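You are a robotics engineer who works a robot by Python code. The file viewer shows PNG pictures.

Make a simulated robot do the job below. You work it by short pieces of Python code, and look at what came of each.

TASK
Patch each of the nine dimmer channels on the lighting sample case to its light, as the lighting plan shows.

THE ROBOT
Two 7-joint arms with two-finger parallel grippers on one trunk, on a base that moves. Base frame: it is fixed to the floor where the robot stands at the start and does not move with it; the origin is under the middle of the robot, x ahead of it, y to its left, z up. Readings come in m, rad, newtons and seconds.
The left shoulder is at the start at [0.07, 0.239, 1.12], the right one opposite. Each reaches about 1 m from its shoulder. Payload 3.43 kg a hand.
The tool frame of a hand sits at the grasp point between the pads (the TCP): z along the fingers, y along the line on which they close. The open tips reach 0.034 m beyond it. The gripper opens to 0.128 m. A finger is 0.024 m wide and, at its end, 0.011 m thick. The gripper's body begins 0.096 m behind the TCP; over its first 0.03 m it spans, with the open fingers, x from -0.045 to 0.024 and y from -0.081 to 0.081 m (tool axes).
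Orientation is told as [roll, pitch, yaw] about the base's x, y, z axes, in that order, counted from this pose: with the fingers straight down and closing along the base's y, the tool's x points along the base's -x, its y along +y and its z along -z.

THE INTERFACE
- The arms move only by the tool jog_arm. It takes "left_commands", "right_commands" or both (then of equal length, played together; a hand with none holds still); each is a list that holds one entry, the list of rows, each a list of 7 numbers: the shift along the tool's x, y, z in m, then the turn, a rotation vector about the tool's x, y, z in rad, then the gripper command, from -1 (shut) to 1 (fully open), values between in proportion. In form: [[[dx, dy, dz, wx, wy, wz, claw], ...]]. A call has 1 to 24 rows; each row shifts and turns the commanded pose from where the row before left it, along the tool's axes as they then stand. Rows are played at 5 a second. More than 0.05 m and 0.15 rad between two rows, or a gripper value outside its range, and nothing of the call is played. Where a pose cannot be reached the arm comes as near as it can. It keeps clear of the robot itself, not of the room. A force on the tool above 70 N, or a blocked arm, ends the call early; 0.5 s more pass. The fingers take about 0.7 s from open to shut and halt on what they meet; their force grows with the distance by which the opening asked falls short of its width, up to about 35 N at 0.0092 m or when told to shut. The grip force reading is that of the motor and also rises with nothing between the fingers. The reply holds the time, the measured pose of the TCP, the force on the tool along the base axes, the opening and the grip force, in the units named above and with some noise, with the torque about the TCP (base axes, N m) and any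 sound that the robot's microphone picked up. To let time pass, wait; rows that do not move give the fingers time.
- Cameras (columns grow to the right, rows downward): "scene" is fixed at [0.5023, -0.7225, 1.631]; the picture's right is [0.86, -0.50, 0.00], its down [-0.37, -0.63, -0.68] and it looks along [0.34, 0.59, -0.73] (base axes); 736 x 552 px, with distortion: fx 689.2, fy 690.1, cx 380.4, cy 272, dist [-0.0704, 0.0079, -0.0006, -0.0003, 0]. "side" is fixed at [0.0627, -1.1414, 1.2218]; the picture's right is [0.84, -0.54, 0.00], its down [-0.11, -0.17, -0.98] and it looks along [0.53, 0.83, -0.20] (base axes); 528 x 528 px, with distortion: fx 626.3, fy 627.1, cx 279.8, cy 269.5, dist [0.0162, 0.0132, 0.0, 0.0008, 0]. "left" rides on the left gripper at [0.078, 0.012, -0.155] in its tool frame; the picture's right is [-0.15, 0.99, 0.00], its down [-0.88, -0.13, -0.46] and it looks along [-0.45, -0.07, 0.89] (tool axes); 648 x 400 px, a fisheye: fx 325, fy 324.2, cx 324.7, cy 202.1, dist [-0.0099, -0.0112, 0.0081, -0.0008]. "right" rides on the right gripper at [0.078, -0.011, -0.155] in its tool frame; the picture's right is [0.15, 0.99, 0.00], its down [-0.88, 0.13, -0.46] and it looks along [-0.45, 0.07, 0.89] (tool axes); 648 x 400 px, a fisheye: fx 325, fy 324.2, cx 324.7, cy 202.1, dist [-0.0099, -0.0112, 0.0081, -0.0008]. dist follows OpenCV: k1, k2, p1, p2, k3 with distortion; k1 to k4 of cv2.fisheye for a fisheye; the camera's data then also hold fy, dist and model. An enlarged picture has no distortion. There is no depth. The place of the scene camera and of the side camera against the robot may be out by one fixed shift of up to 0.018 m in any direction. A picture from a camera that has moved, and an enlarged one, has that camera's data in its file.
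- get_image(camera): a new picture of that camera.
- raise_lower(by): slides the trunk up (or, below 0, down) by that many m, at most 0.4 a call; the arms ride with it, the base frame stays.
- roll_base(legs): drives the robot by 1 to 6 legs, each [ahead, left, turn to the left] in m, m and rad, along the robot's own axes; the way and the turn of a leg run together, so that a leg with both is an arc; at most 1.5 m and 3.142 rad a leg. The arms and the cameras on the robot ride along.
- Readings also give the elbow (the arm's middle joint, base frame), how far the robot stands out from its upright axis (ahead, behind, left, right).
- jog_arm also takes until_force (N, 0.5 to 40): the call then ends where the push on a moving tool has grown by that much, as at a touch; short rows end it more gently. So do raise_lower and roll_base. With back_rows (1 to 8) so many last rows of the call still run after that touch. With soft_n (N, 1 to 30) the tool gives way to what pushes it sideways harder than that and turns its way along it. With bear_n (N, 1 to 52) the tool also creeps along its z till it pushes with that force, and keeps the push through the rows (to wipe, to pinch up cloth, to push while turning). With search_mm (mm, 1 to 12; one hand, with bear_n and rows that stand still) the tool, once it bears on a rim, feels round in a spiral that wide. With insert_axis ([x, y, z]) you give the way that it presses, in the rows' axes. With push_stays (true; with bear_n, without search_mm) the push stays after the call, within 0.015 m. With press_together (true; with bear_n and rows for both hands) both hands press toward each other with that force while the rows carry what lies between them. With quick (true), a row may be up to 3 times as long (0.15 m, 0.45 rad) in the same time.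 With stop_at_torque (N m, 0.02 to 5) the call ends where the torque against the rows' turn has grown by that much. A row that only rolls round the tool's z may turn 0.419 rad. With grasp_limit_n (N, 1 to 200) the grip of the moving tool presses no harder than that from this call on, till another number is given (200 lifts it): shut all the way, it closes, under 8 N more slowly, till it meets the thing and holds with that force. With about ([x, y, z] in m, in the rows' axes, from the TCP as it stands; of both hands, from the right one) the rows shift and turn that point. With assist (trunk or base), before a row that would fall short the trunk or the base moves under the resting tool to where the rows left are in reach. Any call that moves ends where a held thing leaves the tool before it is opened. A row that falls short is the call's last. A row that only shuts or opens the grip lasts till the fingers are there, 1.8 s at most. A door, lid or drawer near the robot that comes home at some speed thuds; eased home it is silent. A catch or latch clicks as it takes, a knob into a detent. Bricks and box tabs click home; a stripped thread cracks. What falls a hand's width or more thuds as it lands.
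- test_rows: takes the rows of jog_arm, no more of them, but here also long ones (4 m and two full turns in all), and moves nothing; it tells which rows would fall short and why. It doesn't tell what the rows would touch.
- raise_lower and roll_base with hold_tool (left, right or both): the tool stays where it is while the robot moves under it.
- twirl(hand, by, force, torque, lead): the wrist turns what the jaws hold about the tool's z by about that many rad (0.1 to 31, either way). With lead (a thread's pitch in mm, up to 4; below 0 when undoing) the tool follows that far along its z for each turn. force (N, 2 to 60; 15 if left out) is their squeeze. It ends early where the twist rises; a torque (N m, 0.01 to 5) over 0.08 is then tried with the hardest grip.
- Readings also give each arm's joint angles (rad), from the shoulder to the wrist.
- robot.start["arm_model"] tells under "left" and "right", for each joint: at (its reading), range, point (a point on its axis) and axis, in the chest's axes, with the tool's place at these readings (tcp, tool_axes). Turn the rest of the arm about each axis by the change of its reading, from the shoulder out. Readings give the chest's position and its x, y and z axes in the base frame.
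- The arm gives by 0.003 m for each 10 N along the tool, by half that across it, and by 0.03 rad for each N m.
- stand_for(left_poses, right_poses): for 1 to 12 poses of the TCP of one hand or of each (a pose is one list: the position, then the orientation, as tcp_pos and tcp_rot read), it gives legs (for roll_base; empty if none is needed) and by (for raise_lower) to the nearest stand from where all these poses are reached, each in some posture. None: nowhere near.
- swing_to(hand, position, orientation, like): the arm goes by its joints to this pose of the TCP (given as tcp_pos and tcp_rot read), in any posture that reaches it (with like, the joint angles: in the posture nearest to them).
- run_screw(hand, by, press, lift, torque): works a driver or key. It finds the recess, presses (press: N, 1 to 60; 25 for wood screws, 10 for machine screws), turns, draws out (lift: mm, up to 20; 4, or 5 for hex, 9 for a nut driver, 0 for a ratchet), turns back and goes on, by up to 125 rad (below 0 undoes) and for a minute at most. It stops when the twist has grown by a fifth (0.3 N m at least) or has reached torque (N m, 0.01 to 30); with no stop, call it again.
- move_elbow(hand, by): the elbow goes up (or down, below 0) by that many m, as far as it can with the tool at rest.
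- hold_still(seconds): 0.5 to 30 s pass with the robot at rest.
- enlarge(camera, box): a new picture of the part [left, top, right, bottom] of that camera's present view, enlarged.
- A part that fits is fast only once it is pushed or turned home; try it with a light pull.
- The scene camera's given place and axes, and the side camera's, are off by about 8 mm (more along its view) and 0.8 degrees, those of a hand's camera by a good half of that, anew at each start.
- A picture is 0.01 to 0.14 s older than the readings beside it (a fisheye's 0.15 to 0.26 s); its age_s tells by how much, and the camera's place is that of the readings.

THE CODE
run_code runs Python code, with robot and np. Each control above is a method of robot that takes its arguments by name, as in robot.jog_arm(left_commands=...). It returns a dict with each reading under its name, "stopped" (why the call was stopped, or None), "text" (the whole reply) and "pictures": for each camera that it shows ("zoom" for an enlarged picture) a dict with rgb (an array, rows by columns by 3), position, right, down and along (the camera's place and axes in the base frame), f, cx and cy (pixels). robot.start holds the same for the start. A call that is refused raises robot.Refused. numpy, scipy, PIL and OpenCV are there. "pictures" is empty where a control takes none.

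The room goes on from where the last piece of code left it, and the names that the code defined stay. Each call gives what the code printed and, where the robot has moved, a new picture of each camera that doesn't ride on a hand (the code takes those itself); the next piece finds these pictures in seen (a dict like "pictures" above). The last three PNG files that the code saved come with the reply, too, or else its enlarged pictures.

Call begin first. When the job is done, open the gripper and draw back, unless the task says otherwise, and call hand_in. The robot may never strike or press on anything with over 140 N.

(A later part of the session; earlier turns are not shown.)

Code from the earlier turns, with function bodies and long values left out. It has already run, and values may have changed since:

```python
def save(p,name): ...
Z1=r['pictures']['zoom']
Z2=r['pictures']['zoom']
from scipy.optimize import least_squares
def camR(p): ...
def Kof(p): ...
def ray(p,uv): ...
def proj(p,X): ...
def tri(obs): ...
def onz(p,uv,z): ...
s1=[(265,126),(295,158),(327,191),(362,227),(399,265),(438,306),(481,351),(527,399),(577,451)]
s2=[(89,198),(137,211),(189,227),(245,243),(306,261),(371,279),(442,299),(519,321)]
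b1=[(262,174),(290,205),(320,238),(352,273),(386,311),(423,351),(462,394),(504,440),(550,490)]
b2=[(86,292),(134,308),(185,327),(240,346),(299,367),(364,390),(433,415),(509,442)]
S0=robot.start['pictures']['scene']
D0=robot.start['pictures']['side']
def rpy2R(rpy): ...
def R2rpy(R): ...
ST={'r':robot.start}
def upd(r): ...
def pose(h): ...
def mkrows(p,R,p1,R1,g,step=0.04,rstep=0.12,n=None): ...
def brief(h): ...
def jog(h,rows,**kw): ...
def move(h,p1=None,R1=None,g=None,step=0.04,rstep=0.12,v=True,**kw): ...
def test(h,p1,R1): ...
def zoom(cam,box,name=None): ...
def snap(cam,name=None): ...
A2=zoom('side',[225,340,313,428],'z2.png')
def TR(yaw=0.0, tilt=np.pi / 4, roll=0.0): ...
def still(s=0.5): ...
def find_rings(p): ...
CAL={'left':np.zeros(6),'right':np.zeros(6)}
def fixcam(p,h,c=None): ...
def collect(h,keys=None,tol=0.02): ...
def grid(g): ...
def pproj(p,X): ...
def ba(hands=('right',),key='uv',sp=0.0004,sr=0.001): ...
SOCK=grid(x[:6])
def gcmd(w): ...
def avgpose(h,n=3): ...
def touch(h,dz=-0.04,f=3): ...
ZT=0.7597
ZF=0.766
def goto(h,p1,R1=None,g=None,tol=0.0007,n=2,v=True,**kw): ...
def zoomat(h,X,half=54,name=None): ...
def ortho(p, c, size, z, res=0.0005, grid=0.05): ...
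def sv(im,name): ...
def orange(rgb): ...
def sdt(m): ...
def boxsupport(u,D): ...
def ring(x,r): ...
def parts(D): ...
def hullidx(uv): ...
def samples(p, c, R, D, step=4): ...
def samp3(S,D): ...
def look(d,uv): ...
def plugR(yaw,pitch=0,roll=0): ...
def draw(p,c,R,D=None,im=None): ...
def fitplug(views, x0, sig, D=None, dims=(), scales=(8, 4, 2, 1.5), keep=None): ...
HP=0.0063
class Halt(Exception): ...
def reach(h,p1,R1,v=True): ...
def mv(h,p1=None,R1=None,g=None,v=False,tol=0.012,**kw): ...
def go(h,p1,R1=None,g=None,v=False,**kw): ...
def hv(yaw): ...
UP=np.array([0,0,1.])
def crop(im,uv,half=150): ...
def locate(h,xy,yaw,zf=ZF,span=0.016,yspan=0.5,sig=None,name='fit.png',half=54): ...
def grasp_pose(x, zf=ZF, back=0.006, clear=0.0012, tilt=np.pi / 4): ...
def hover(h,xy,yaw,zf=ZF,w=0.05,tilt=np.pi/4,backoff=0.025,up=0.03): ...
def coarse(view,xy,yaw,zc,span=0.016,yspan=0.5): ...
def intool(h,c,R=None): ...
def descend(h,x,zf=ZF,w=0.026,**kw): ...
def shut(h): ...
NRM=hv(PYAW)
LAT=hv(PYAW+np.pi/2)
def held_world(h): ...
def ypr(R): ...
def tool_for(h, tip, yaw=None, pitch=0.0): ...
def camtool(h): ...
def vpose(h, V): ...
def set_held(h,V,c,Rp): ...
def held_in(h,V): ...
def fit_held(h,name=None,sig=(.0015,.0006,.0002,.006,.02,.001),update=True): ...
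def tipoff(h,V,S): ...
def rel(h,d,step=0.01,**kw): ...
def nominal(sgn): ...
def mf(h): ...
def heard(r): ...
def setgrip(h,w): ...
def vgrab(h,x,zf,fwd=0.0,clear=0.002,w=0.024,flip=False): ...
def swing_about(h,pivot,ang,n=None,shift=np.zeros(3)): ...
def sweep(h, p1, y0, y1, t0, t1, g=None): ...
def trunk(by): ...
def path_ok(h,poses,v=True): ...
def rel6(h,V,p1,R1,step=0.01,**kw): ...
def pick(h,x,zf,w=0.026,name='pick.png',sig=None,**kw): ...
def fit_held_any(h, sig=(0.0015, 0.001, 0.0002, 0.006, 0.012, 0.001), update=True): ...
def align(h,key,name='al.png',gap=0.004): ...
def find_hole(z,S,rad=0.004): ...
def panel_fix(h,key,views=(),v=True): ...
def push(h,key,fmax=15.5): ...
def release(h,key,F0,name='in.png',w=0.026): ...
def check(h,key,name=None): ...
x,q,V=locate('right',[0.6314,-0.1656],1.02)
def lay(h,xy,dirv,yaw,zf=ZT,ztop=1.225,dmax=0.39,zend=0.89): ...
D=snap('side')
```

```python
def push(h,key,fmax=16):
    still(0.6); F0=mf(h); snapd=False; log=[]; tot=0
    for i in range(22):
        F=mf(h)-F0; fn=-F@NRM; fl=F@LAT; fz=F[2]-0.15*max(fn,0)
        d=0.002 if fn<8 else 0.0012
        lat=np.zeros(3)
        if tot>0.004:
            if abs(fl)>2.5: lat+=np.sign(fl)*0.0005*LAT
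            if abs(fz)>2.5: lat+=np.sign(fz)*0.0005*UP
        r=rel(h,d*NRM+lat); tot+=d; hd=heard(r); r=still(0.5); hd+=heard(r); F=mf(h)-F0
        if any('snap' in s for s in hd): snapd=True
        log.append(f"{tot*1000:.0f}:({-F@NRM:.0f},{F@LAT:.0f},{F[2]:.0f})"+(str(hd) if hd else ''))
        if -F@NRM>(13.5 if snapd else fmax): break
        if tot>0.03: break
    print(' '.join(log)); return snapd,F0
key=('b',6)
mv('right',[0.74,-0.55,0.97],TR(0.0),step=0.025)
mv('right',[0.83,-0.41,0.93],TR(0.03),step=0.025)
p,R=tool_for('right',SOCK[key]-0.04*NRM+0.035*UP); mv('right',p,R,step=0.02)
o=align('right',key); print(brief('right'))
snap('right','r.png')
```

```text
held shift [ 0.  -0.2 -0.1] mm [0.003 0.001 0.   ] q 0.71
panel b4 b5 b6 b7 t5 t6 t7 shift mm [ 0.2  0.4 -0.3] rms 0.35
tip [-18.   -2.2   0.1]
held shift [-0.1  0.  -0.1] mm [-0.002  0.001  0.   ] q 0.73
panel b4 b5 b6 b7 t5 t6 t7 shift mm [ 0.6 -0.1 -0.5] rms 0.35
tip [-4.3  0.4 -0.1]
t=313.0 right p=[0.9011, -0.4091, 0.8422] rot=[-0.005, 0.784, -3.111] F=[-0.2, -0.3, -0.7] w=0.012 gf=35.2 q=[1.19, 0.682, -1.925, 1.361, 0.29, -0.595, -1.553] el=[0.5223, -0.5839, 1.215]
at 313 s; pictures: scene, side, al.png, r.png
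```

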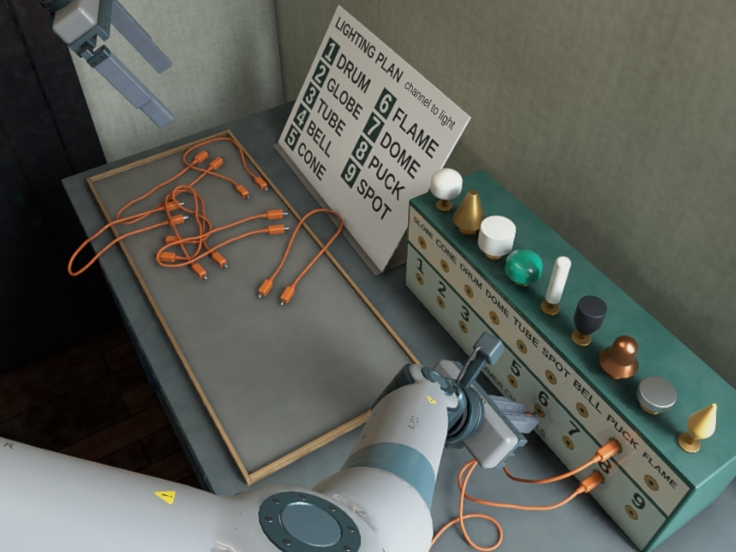

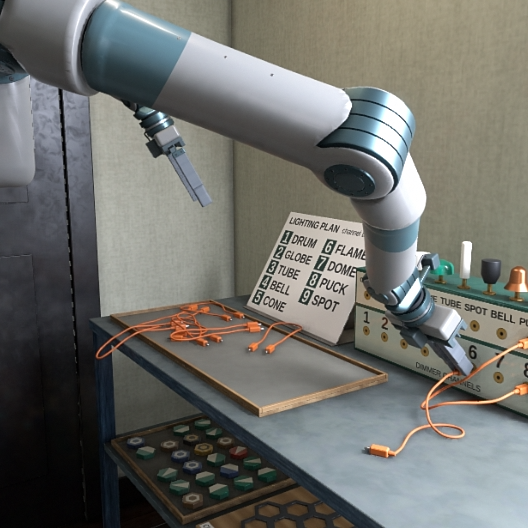

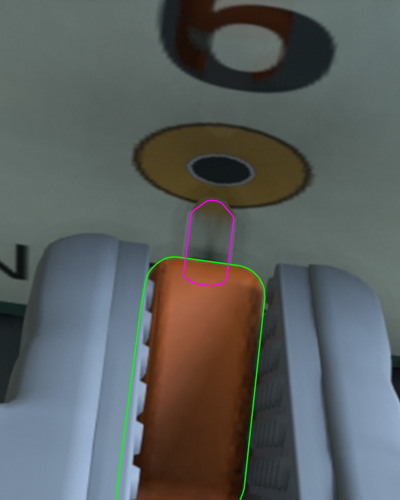

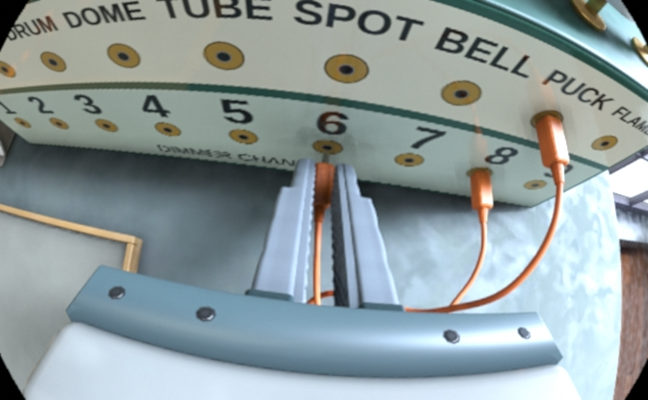

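```python
ok,F0=push('right',key)
if not ok: raise Halt('no snap')
release('right',key,F0)
mv('right',[0.80,-0.44,0.95],TR(0.1),step=0.025)
mv('right',[0.64,-0.50,0.92],TR(0.3,0.45),g=gcmd(0.09)); still()
g=[0.66,-0.485,ZT+HP]
V=zoomat('right',[0.72,-0.47,ZT],half=130); sv(ortho(V,[0.72,-0.47],[0.3,0.3],ZT+HP,0.0005,0.05),'a.png')
x,q,V=locate('right',g[:2],1.9,zf=ZT,span=0.025,yspan=0.9,name=None)
```

```text
2:(-0,0,-0) 4:(0,0,-0) 6:(2,-2,-0) 8:(4,-0,0) 10:(6,0,1) 12:(8,0,2) 14:(10,0,3) 15:(8,-0,2)['heard: snap'] 16:(8,-0,1) 18:(9,-1,1) 19:(11,-2,1) 20:(16,-2,3)
eased [-0.4 -0.5 -1.8]
released [] [0.8, -0.8, 0.3]
('b', 6) gap mm -0.3 lat -0.1 [ 0.03  0.   -0.02] q 0.96
locate [ 0.6606 -0.4823  0.766   2.5823 -0.0003 -0.0168] q 0.95 coarse 0.93
at 336 s; pictures: scene, side, in.png, a.png
```

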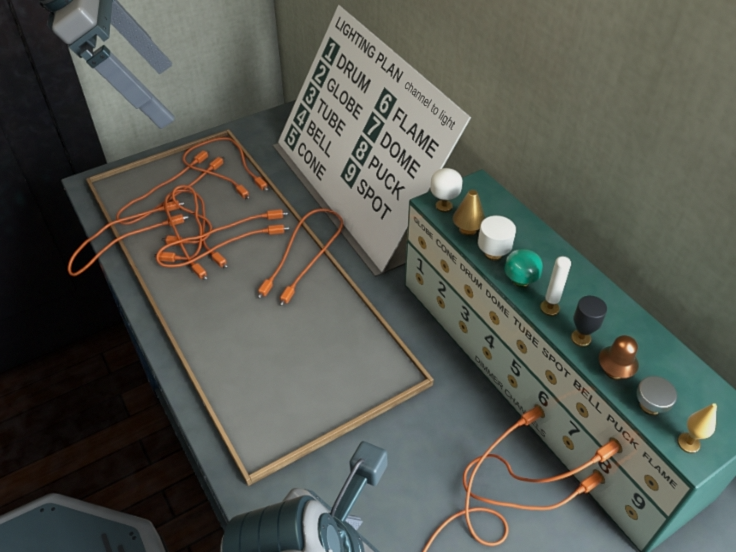

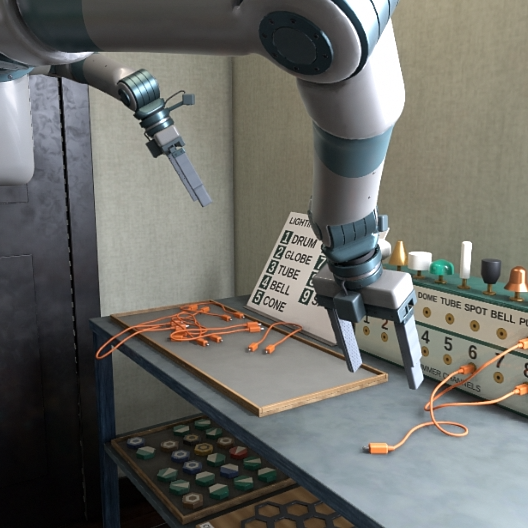

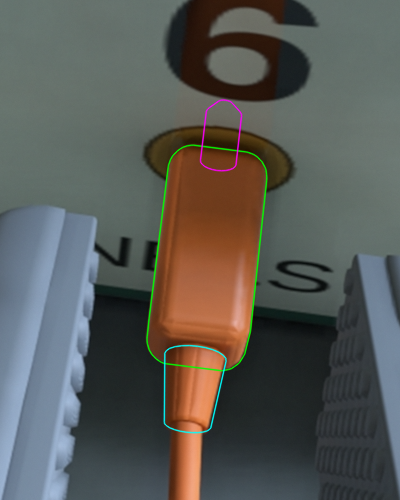

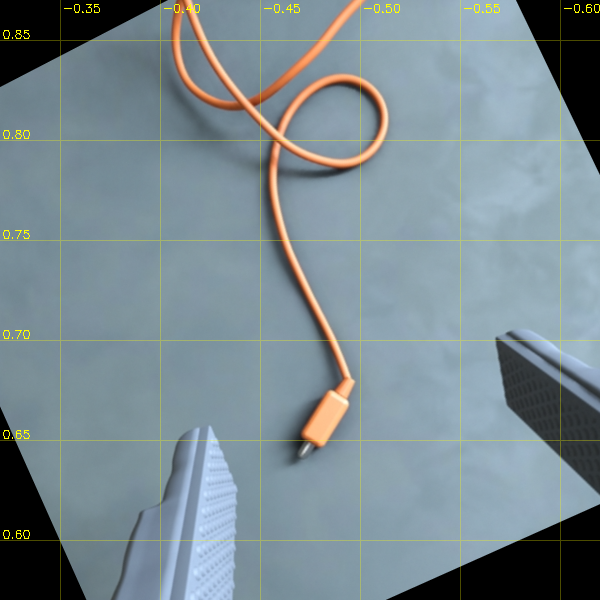

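```python
def tool_yaw(h):
    R=pose(h)[1]; return float(np.arctan2(-R[1,1],-R[0,1])-np.pi/2)   # from the closing axis
def wrap(a): return (a+np.pi)%(2*np.pi)-np.pi
def vgrab(h,x,zf,ty,fwd=0.0,clear=0.002,w=0.026):
    R=TR(ty,0.0); p=np.array([x[0],x[1],zf+clear+0.034])+fwd*hv(x[3])
    mv(h,p+0.05*UP,R,g=gcmd(w),rstep=0.145); mv(h,p+0.016*UP,R); still()
    V=zoomat(h,x[:3]); pv,_=vpose(h,V); d=p-pv
    rel(h,d,step=0.003,until_force=4); still(); shut(h)
    if not 0.0105<ST['r'][h+'_gripper_width']<0.0135: raise Halt('odd width')
    return p,R
def shift_plug(h,x,zf,ty,xy,dyaw,zf2,lift=0.025,fwd=0.0,clear=0.002,w=0.026,via=()):
    p,R=vgrab(h,x,zf,ty,fwd,clear,w)
    rel(h,lift*UP,step=0.015)
    p2=np.array([xy[0],xy[1],zf2+clear+0.034])+fwd*hv(x[3]+dyaw)
    pts=[np.array(v,float) for v in via]+[p2+lift*UP]; 
    n=len(pts)
    for i,q in enumerate(pts):
        y0=ty+dyaw*i/n;y1=ty+dyaw*(i+1)/n; pa=pose(h)[0]; m=int(np.ceil(abs(y1-y0)/1.3)) or 1
        for j in range(1,m+1): mv(h,pa+(q-pa)*j/m,TR(y0+(y1-y0)*j/m,0),step=0.02)
    rel(h,-(lift-0.008)*UP,step=0.01); rel(h,-0.008*UP,step=0.002,until_force=2.5)
    r=setgrip(h,0.032); rel(h,0.07*UP,step=0.02); print('placed',heard(r))
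    return ty+dyaw
ty=shift_plug('right',x,ZT,x[3]-np.pi,[0.675,-0.345],1.6-x[3],ZT)
snap('right','r.png')
sweep('right',[0.68,-0.40,0.90],ty,-0.3,0,0.5)
mv('right',[0.68,-0.40,0.89],TR(0.7))
hover('right',[0.675,-0.345],1.6,ZT)
x,q,V=locate('right',[0.675,-0.345],1.6,zf=ZT); print(brief('right'))
```

```text
shut w 0.0117 gf 34.9 F [-1.3, -1.2, 0.3]
STOPPED: stopped in row 5 (right hand): the force on the tool changed by as much as was asked; the commanded pose now lies on the row's line, as far along as the tool got
placed []
locate [ 0.6779 -0.3447  0.766   1.8811  0.0002 -0.0196] q 0.98 coarse 0.99
t=360.9 right p=[0.6779, -0.391, 0.8224] rot=[-0.014, 0.784, -1.546] F=[-0.1, -1.0, -0.2] w=0.0498 gf=0.0 q=[1.232, 0.869, -2.126, 1.335, -0.4, 0.705, -2.023] el=[0.475, -0.6476, 1.2454]
at 361 s; pictures: scene, side, r.png, fit.png
```

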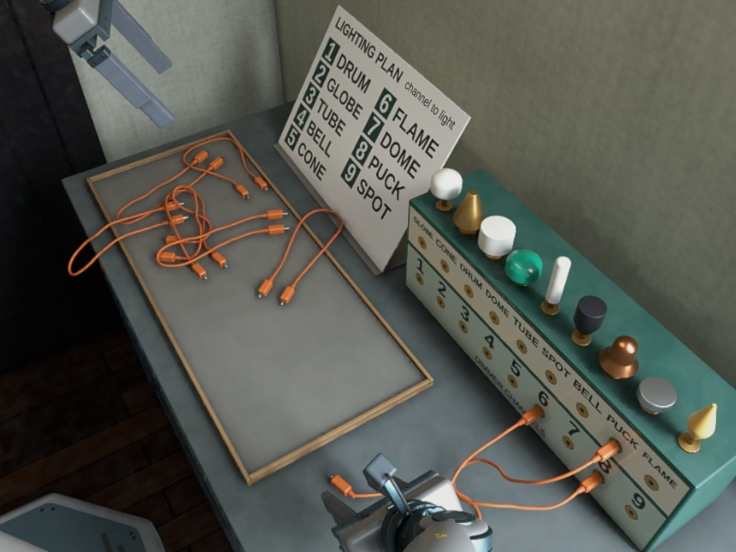

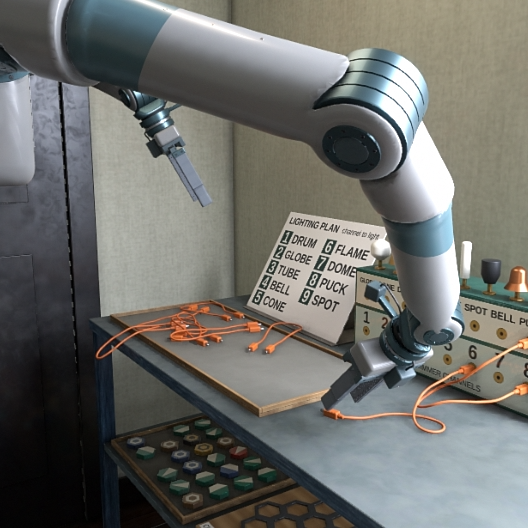

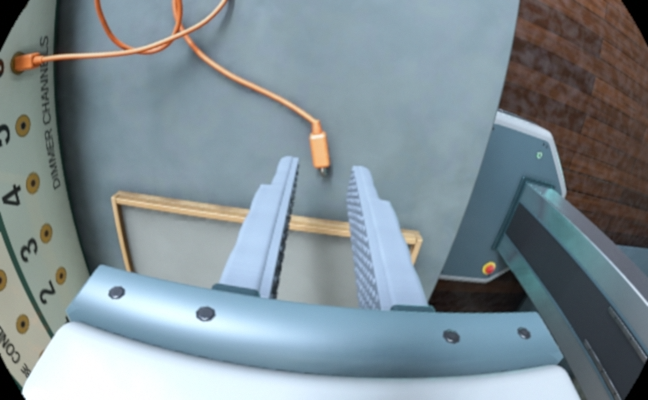

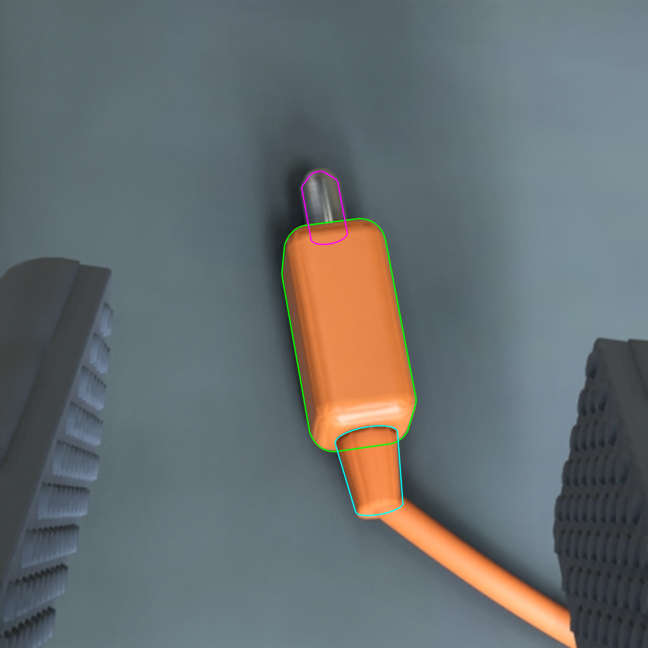

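```python
pick('right',x,ZT)
rel('right',0.06*UP,step=0.02)
mv('right',[0.72,-0.45,0.92],TR(0.9),rstep=0.1,step=0.025)
key=('t',9)
mv('right',[0.79,-0.57,0.96],TR(0.1),rstep=0.1,step=0.025)
p,R=tool_for('right',SOCK[key]-0.05*NRM+0.02*UP); mv('right',p,R,step=0.02,rstep=0.1)
print(ST['r']['right_contact_force'])
o=align('right',key); print(brief('right'))
snap('right','r.png')
```

```text
locate [ 0.6763 -0.3431  0.766   1.8829  0.0002 -0.0135] q 0.94 coarse 1.0
locate [ 0.6778 -0.343   0.766   1.8795  0.0007 -0.035 ] q 0.99 coarse 1.0
in tool [-0.0035  0.0008  0.0333] F [0.0, -0.1, -0.1]
shut w 0.0118 gf 34.7 F [0.4, -0.1, -0.6]
held shift [ 0.3 -0.  -0.1] mm [0.    0.005 0.   ] q 0.97
[0.1, 0.1, -0.6]
held shift [ 0.   0.1 -0.1] mm [-0.002  0.001  0.   ] q 0.6
panel b7 t7 t9 shift mm [ 0.1 -0.2  0.6] rms 0.26
tip [-16.1   0.3  -2.2]
held shift [ 0.   0.1 -0.1] mm [-0.002  0.001  0.   ] q 0.67
panel b7 t7 t9 shift mm [-0.8 -2.6 -0.2] rms 0.74
tip [-4.7 -0.2 -0.1]
t=377.3 right p=[0.9062, -0.5804, 0.9211] rot=[0.0, 0.792, -3.106] F=[0.7, 0.2, -0.5] w=0.0118 gf=34.8 q=[1.461, 0.873, -2.239, 1.297, 0.405, -0.258, -1.573] el=[0.4907, -0.65, 1.3101]
at 377 s; pictures: scene, side, pick.png, al.png, r.png
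```

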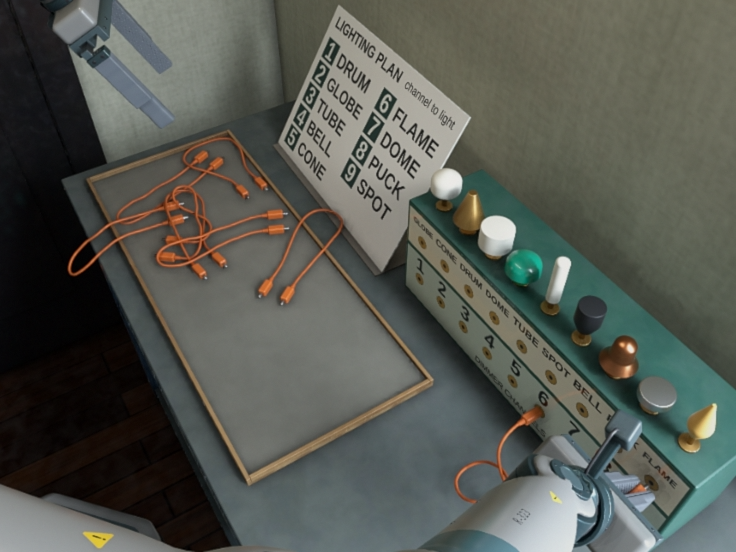

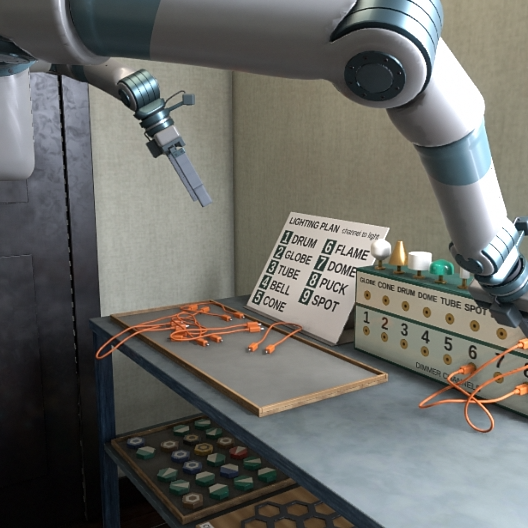

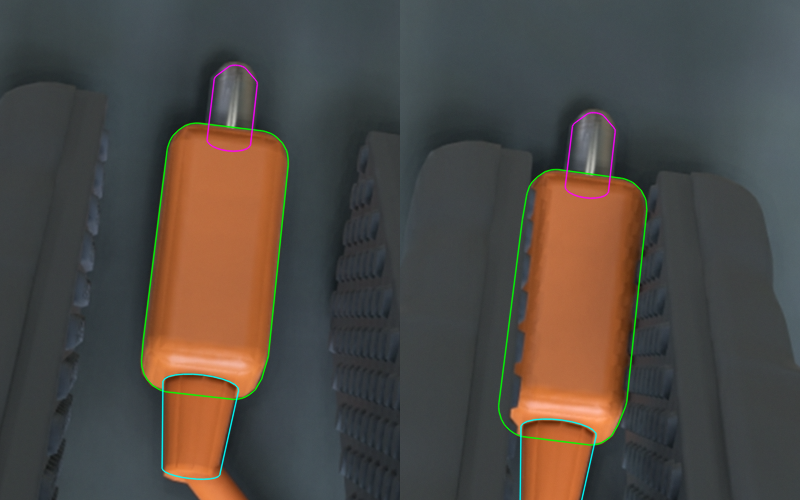

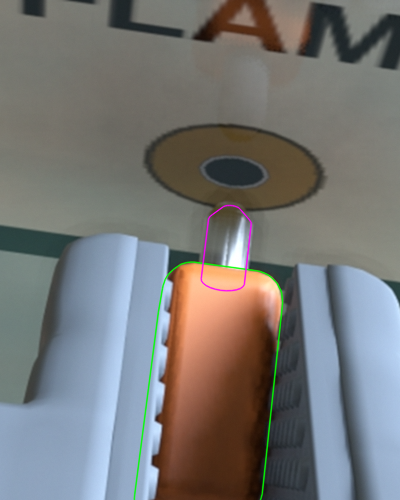

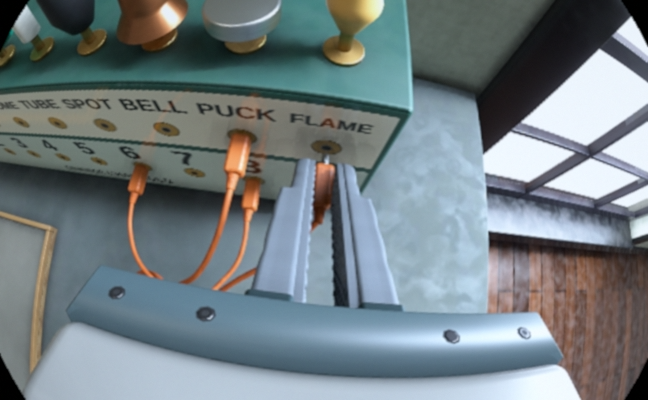

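```python
ok,F0=push('right',key)
if not ok: raise Halt('no snap')
release('right',key,F0)
mv('right',[0.80,-0.52,1.0],TR(0.1),step=0.025,g=gcmd(0.12)); still()
snap('right','r.png')
mv('right',[0.70,-0.28,0.98],TR(0.0,0.6))
zoom('scene',[400,360,656,552],'b.png')
```

```text
2:(-0,-0,-0) 4:(-0,-0,-1) 6:(1,0,1) 8:(3,1,1) 10:(5,1,2) 12:(7,0,2) 14:(9,1,3) 15:(8,-0,3) 16:(8,0,2)['heard: snap'] 18:(9,0,1) 19:(12,0,3) 20:(14,1,4)
eased [ 3.1 -2.4  0.6]
released [] [0.9, 0.2, 0.3]
('t', 9) gap mm -0.3 lat -0.4 [ 0.03 -0.   -0.01] q 0.62
at 402 s; pictures: scene, side, in.png, r.png, b.png
```

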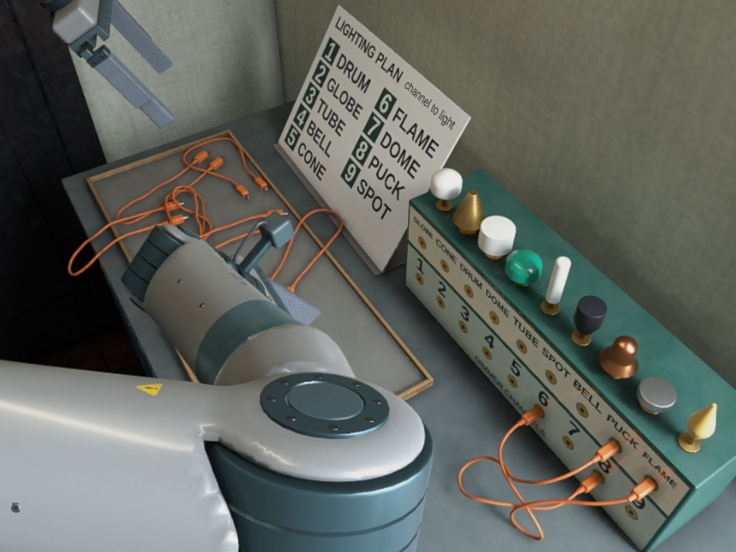

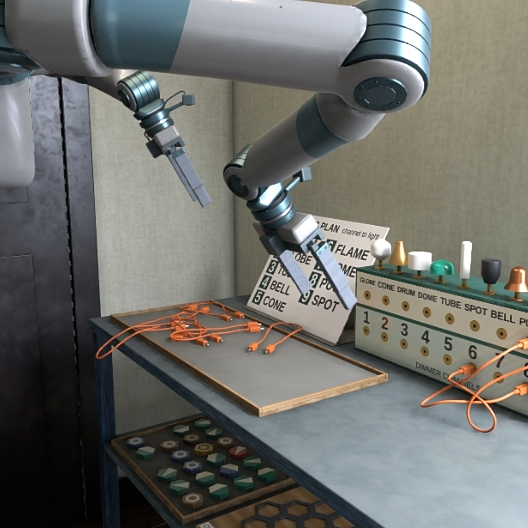

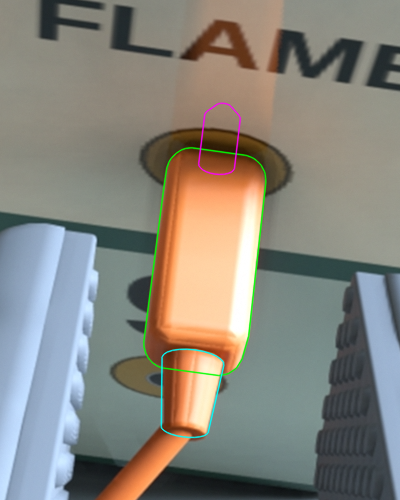

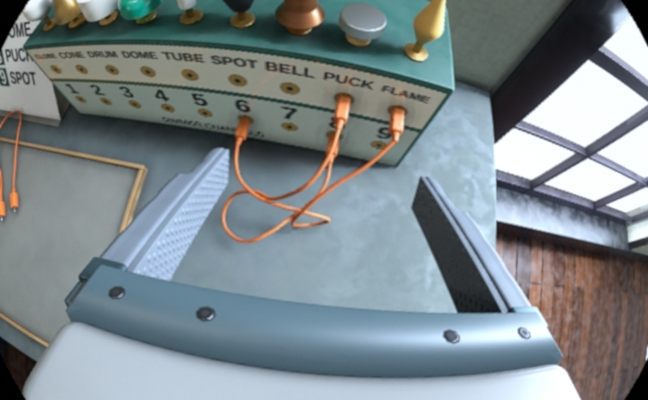

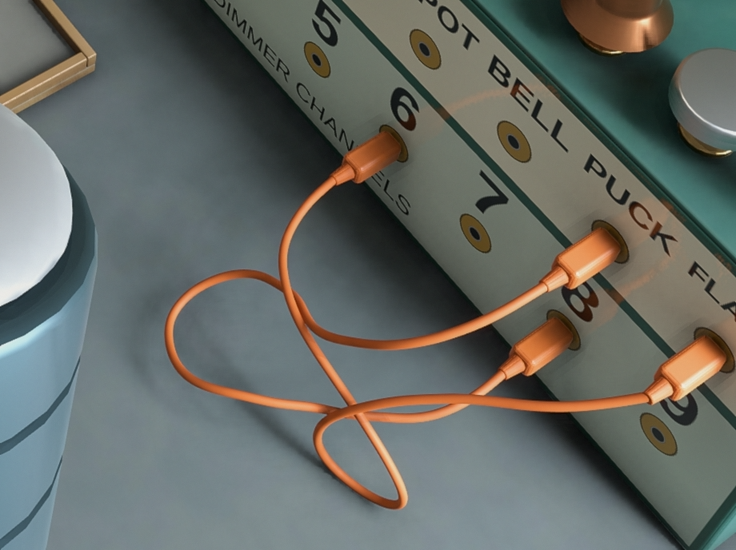

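```python
def calfix(name,obs):
    def res(c): return np.concatenate([proj(fixcam(p,name,c),X)-np.array(uv) for p,uv,X in obs]+[c[:3]/0.01,c[3:]/0.015])
    s=least_squares(res,np.zeros(6),x_scale=0.001); print(name,s.x,np.abs(s.fun).max()); return s.x
obs=[(Z1,uv,SOCK[('t',i+1)]) for i,uv in enumerate(s1)]+[(Z1,uv,SOCK[('b',i+1)]) for i,uv in enumerate(b1)]
obs+=[(S0,(253,394),[0.632,-0.165,0.7723]),(S0,(281,396),[0.6653,-0.186,0.7723]),(S0,(266,322),[0.7025,-0.050,0.7723]),(S0,(276,214),[0.82,0.171,0.7723]),(S0,(201,157),[0.765,0.400,0.7723])]
CAL['scene']=calfix('scene',obs)
obs=[(Z2,uv,SOCK[('t',i+1)]) for i,uv in enumerate(s2)]+[(Z2,uv,SOCK[('b',i+1)]) for i,uv in enumerate(b2)]
obs+=[(A2,(181,248),[0.632,-0.165,0.7723]),(A2,(307,247),[0.6653,-0.186,0.7723]),(A2,(190,108),[0.7025,-0.050,0.7723])]
CAL['side']=calfix('side',obs)
SCN=fixcam(S0,'scene'); SID=fixcam(D0,'side')
def sc(uv,z=ZF+HP): return onz(SCN,uv,z)
def sd(uv,z=ZF+HP): return onz(SID,uv,z)
print(sc((287,295)),sc((265,288)))
mv('right',[0.70,-0.10,0.90],TR(-0.9,0.3),g=gcmd(0.08)); still()
g=sc((287,295))
x,q,V=locate('right',g[:2],-2.3); print(brief('right'))
snap('right','r.png')
```

```text
scene [ 0.      0.006   0.0144 -0.0044  0.014  -0.0013] 1.5603614074152006
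side [-0.0019  0.0124  0.0035  0.0058 -0.0011 -0.0077] 1.3033476323768127
[ 0.7556 -0.0158  0.7723] [0.7309 0.0159 0.7723]
locate [ 0.7786 -0.0007  0.7723 -2.4329  0.0004 -0.0149] q 0.18 coarse 0.47
t=405.2 right p=[0.7005, -0.1017, 0.8995] rot=[0.001, 0.302, 2.247] F=[-0.1, 0.6, 0.2] w=0.0801 gf=0.1 q=[1.222, 0.152, -1.752, 1.581, 1.007, -1.578, -0.721] el=[0.5985, -0.371, 1.2133]
at 405 s; pictures: scene, side, fit.png, r.png
```

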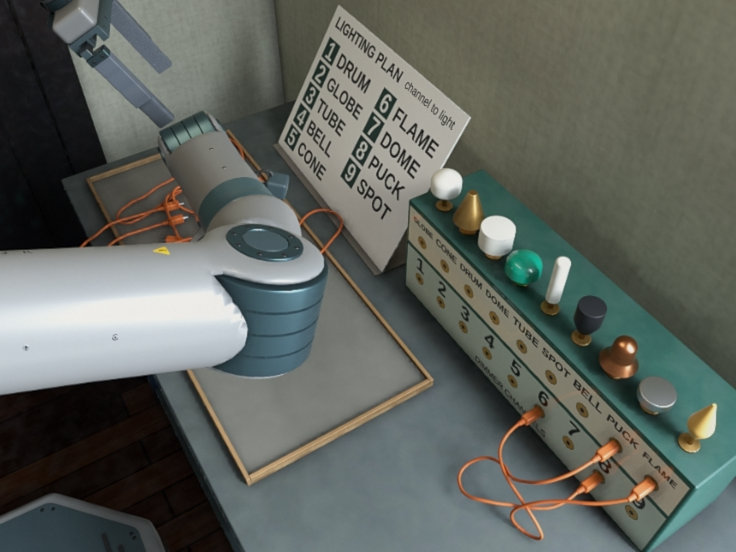

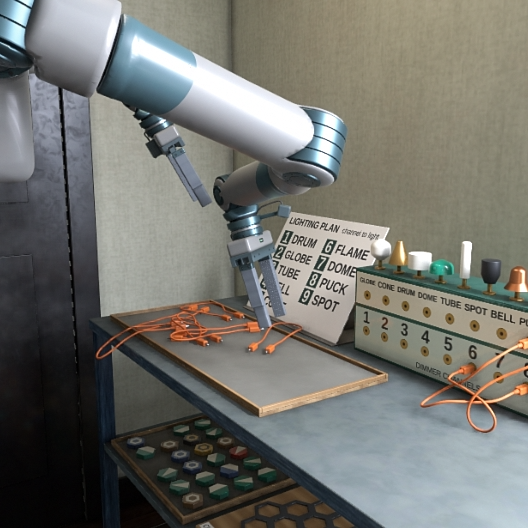

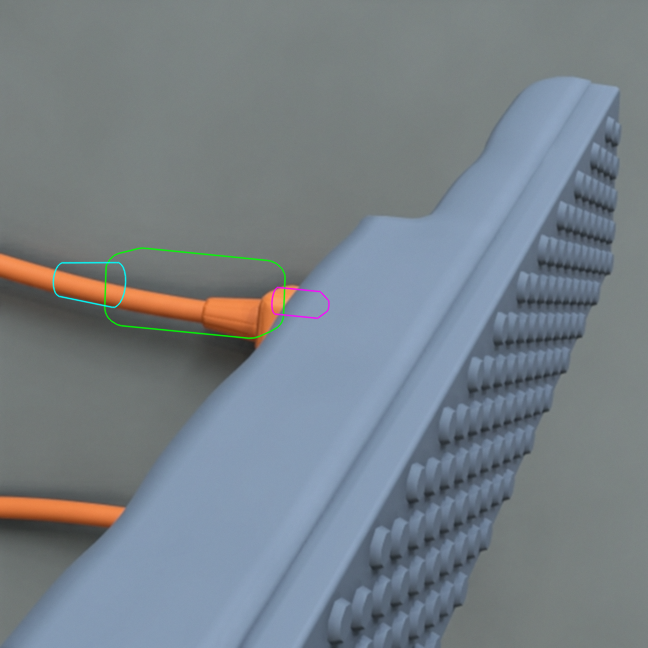

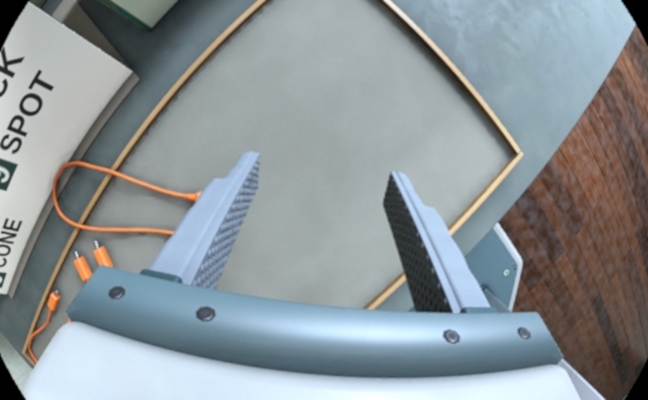

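```python
def vhover(h,xy,ty,zf,up=0.05,w=0.06):
    p=np.array([xy[0],xy[1],zf+0.034+up])-0.01*hv(ty); mv(h,p,TR(ty,0),g=gcmd(w),rstep=0.145); still()
mv('right',[0.74,-0.04,0.90],TR(-1.6,0.0))
vhover('right',g[:2],-2.4,ZF)
x,q,V=locate('right',g[:2],-2.4); print(brief('right'))
if q<0.8: raise Halt('fit')
ty=shift_plug('right',x,ZF,x[3],[0.72,-0.15],-0.9-x[3],ZF)
snap('right','r.png')
hover('right',[0.72,-0.15],-0.9,ZF)
x,q,V=locate('right',[0.72,-0.15],-0.9); print(brief('right'))
```

```text
locate [ 0.7558 -0.0143  0.7723 -2.4848 -0.0003  0.0216] q 0.95 coarse 1.0
t=409.6 right p=[0.761, -0.0086, 0.8505] rot=[0.006, 0.001, 0.739] F=[-0.2, -0.6, 0.4] w=0.0605 gf=0.1 q=[1.037, -0.051, -1.403, 1.005, 1.021, -1.435, 0.309] el=[0.5654, -0.2871, 1.1509]
shut w 0.012 gf 35.3 F [0.4, -0.4, 0.7]
STOPPED: stopped in row 5 (right hand): the force on the tool changed by as much as was asked; the commanded pose now lies on the row's line, as far along as the tool got
placed []
locate [ 0.6981 -0.1681  0.7723 -1.9101  0.0008 -0.0113] q 0.85 coarse 0.43
t=430.3 right p=[0.6909, -0.1133, 0.8295] rot=[0.0, 0.789, 2.245] F=[0.4, 0.7, -0.1] w=0.0498 gf=0.0 q=[1.11, -0.07, -2.019, 1.363, 0.73, -1.78, -0.546] el=[0.5719, -0.2797, 1.1601]
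at 430 s; pictures: scene, side, r.png, fit.png
```

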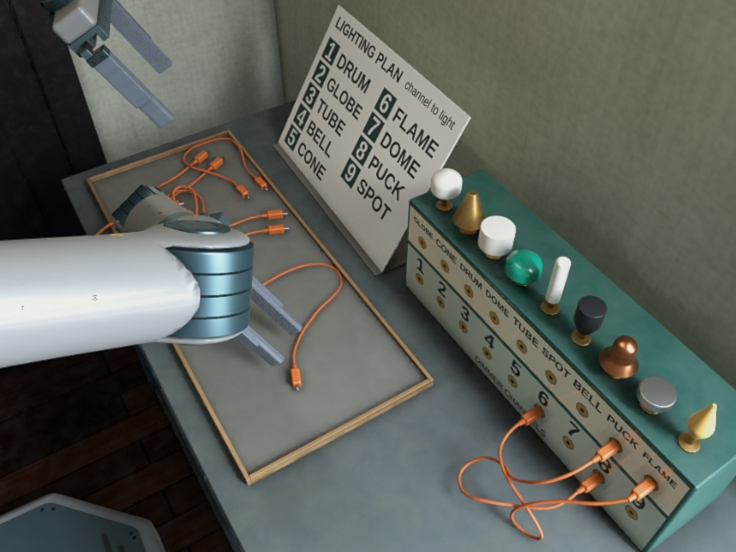

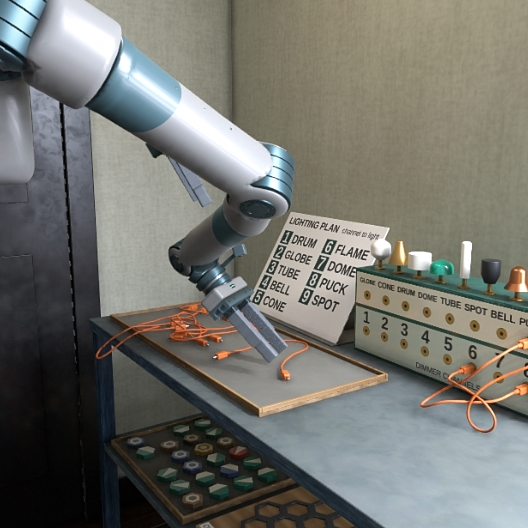

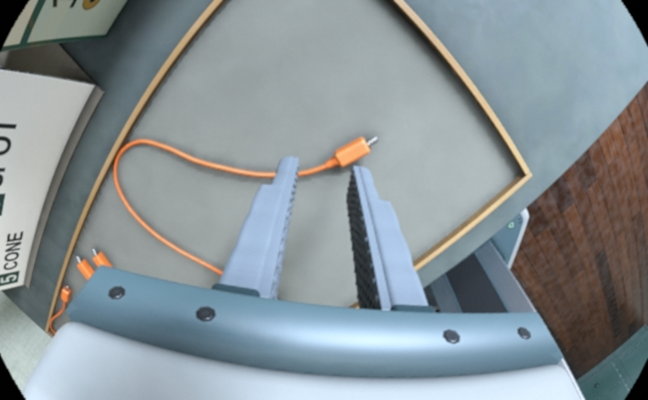

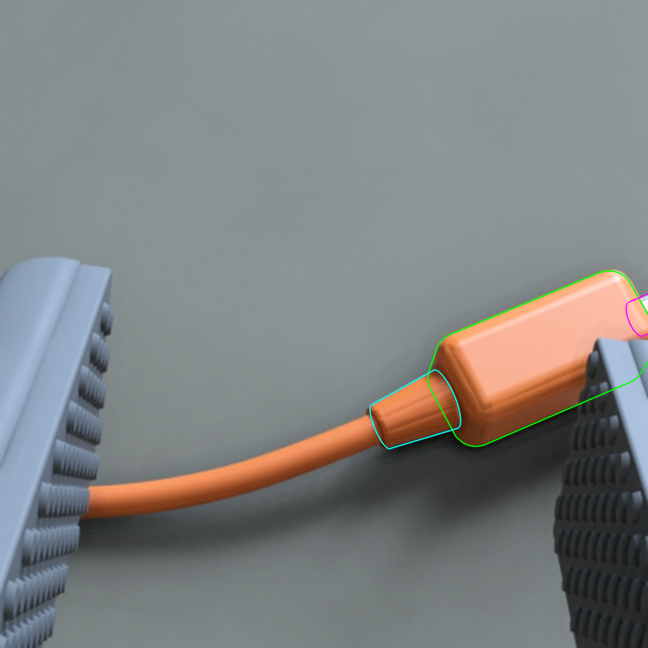

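```python
rel('right',0.06*UP,step=0.03)
g=sd((220,355)); print(g)
mv('right',[0.66,-0.02,0.90],TR(-0.6,0.2),g=gcmd(0.12)); still()
V=zoomat('right',[0.70,-0.03,ZF],half=140); sv(ortho(V,[0.70,-0.03],[0.32,0.36],ZF+HP,0.0005,0.05),'a.png')
```

```text
[0.6449 0.0065 0.7723]
at 434 s; pictures: scene, side, a.png
```

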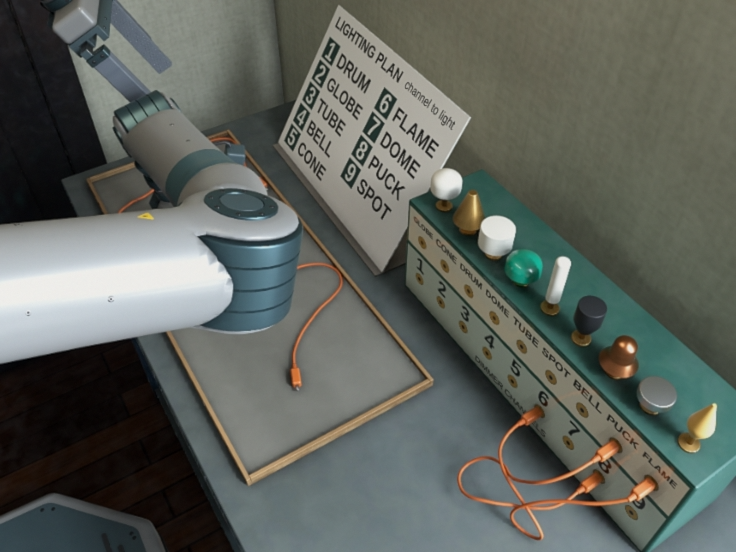

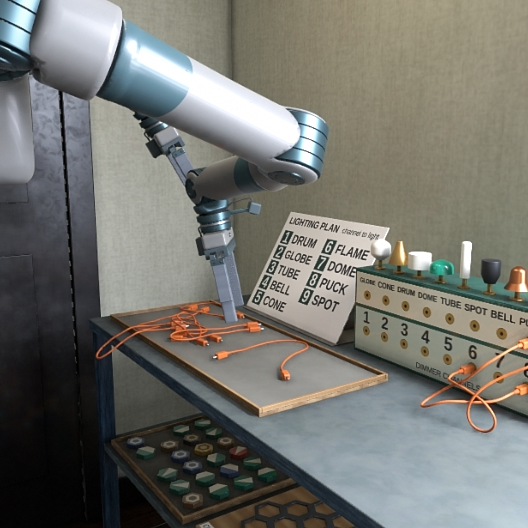

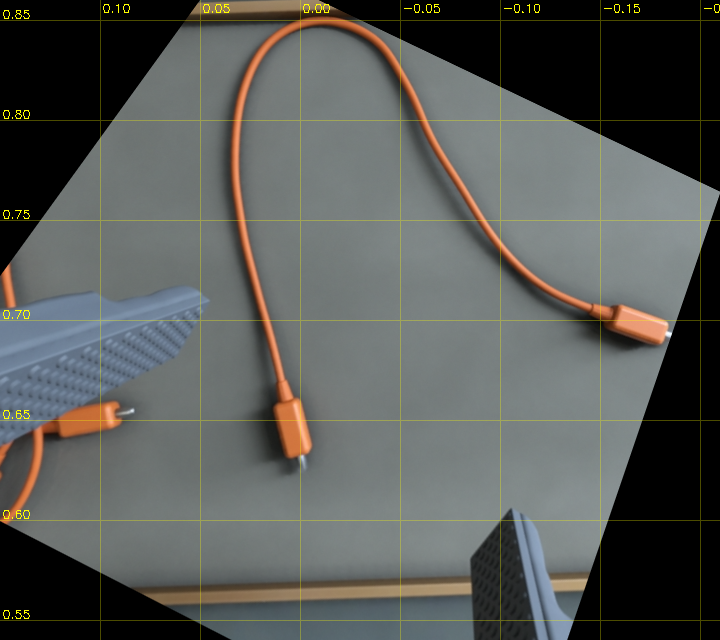

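```python
sweep('right',[0.65,0.0,0.88],-0.6,-2.93,0.2,0.0)
vhover('right',[0.646,0.004],-2.93,ZF)
x,q,V=locate('right',[0.646,0.004],-2.93,name=None); print(brief('right'))
if q<0.8: raise Halt('fit')
ty=shift_plug('right',x,ZF,x[3],[0.655,0.01],-1.5,ZF,lift=0.012)
snap('right','r.png')
x,q,V=locate('right',[0.655,0.01],1.85,span=0.025,yspan=1.0); print(brief('right'))
```

```text
locate [ 0.6459  0.0065  0.7723 -2.8975 -0.0006  0.0214] q 0.93 coarse 0.99
t=439.9 right p=[0.6545, 0.0049, 0.8498] rot=[0.0, -0.004, 0.21] F=[-0.4, 0.2, -0.8] w=0.0594 gf=0.0 q=[0.894, 0.019, -1.374, 1.405, 0.869, -1.602, 1.091] el=[0.5355, -0.3132, 1.0983]
shut w 0.0117 gf 34.9 F [0.2, -0.1, -0.6]
placed []
locate [ 0.633   0.0059  0.7723  2.8029  0.0004 -0.0112] q 0.94 coarse 1.0
t=454.5 right p=[0.6535, 0.0109, 0.8728] rot=[-0.002, 0.002, -1.261] F=[0.4, -0.2, 0.1] w=0.0318 gf=0.0 q=[0.707, -0.068, -1.045, 1.438, 0.59, -1.838, 2.372] el=[0.4874, -0.2833, 1.0471]
at 454 s; pictures: scene, side, r.png, fit.png
```

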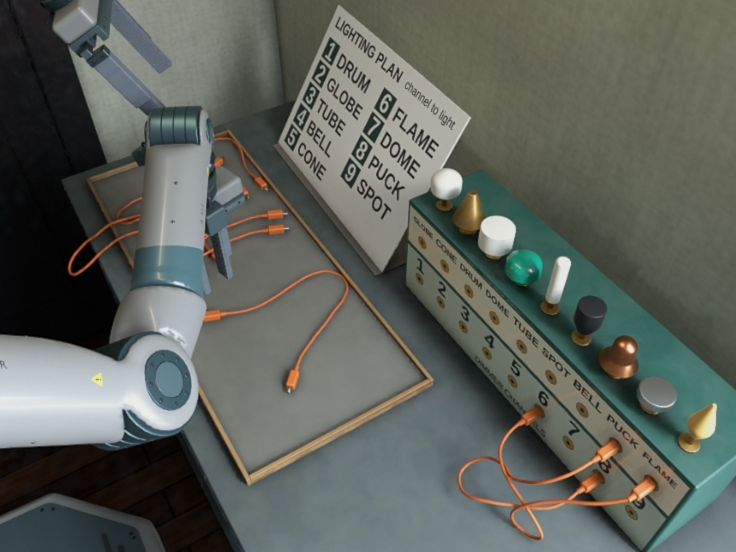

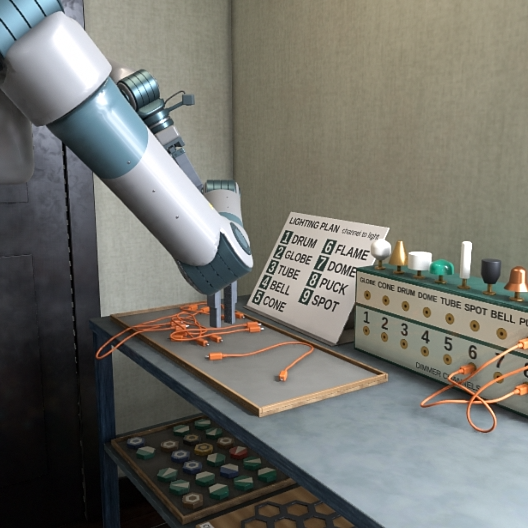

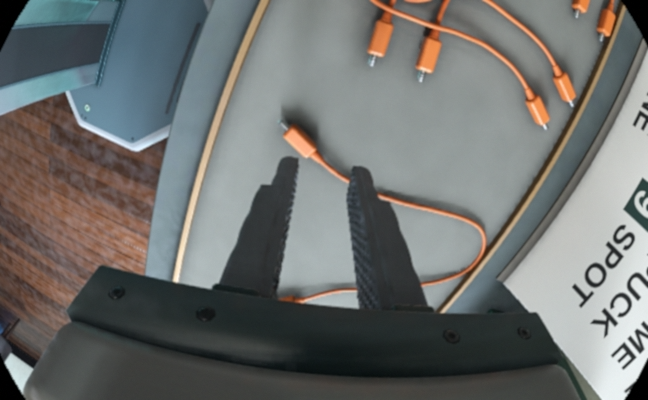

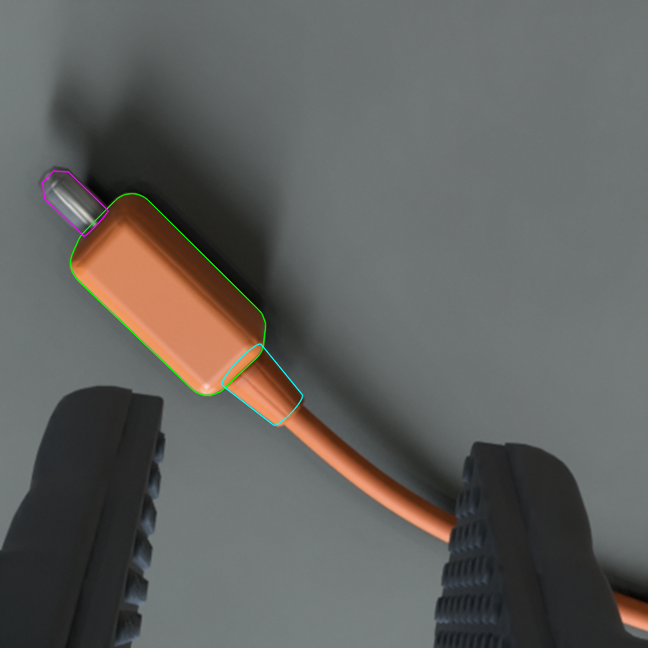

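```python
rel('right',0.05*UP,step=0.03)
sweep('right',[0.62,-0.30,0.95],-4.4,-1.5,0,0)
sweep('right',[0.64,-0.55,0.97],-1.5,0,0,0.6)
print(brief('right'))
SCN=fixcam(snap('scene'),'scene'); g=sc((293,379)); print(g, sc((289,392)))
mv('left',[0.68,0.05,0.95],TR(-0.9)); print(brief('left'))
path_ok('left',[([0.70,-0.1,0.90],TR(-1.5)),([0.70,-0.14,0.80],TR(-2.1)),([0.70,-0.14,1.2],TR(-1.0)),([0.68,-0.4,0.95],TR(-0.5)),([0.90,-0.295,0.925],TR(0.03))])
```

```text
t=465.7 right p=[0.6406, -0.5494, 0.9681] rot=[0.0, 0.599, 3.138] F=[-0.4, -0.7, 0.0] w=0.0318 gf=0.1 q=[1.304, 1.414, -1.904, 2.185, 0.524, -0.817, -1.89] el=[0.2868, -0.7551, 1.3187]
[ 0.6932 -0.1674  0.7723] [ 0.6784 -0.1848  0.7723]
t=467.7 left p=[0.6802, 0.0507, 0.9495] rot=[0.008, 0.78, 2.246] F=[0.4, 0.1, -0.2] w=0.1279 gf=0.1 q=[1.405, 0.89, -2.114, 2.087, 0.318, -0.449, -2.079] el=[0.4821, 0.4561, 1.2939]
every row is in reach
at 468 s; pictures: scene, side
```

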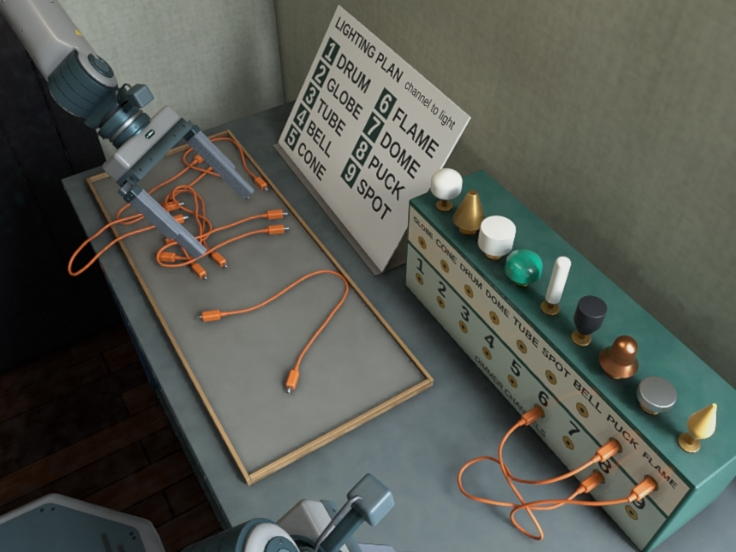

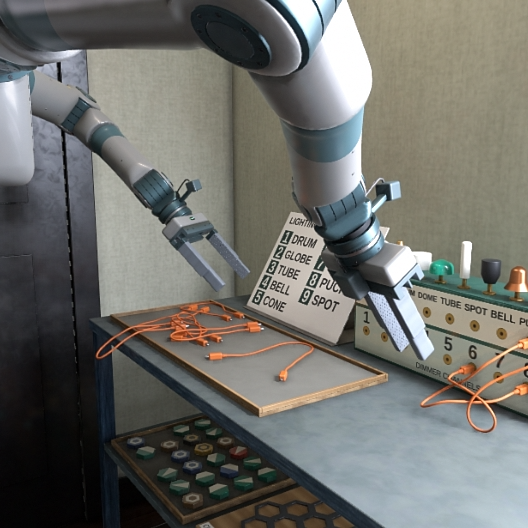

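```python
SID=fixcam(snap('side'),'side')
print('card top right',tri([(SCN,(470,117)),(SID,(390,226))]),'bottom right',tri([(SCN,(380,269)),(SID,(335,342))]),'top left',tri([(SCN,(338,5)),(SID,(290,211))]))
mv('left',[0.70,-0.08,0.92],TR(-1.6))
hover('left',g[:2],-2.25)
x,q,V=locate('left',g[:2],-2.25,sig=[.003,.003,.0005,.08,.05,.2]); print(brief('left'))
```

```text
card top right (array([ 1.0624, -0.0504,  1.0302]), [0.0007085154776171586, 0.0007085154776171985]) bottom right (array([ 0.9175, -0.0395,  0.769 ]), [0.0007381389735262482, 0.000738138973526361]) top left (array([1.0627, 0.369 , 1.0276]), [0.0018892868680052857, 0.0018892868680051703])
locate [ 0.6927 -0.1672  0.7722 -2.29    0.0148 -0.0047] q 1.0 coarse 0.93
t=474.2 left p=[0.722, -0.1285, 0.8289] rot=[-0.011, 0.786, 0.887] F=[0.1, -0.4, 0.2] w=0.05 gf=0.2 q=[1.243, 0.093, -2.187, 0.78, -0.412, 1.08, -2.084] el=[0.5968, 0.1529, 1.2044]
at 474 s; pictures: scene, side, fit.png
```

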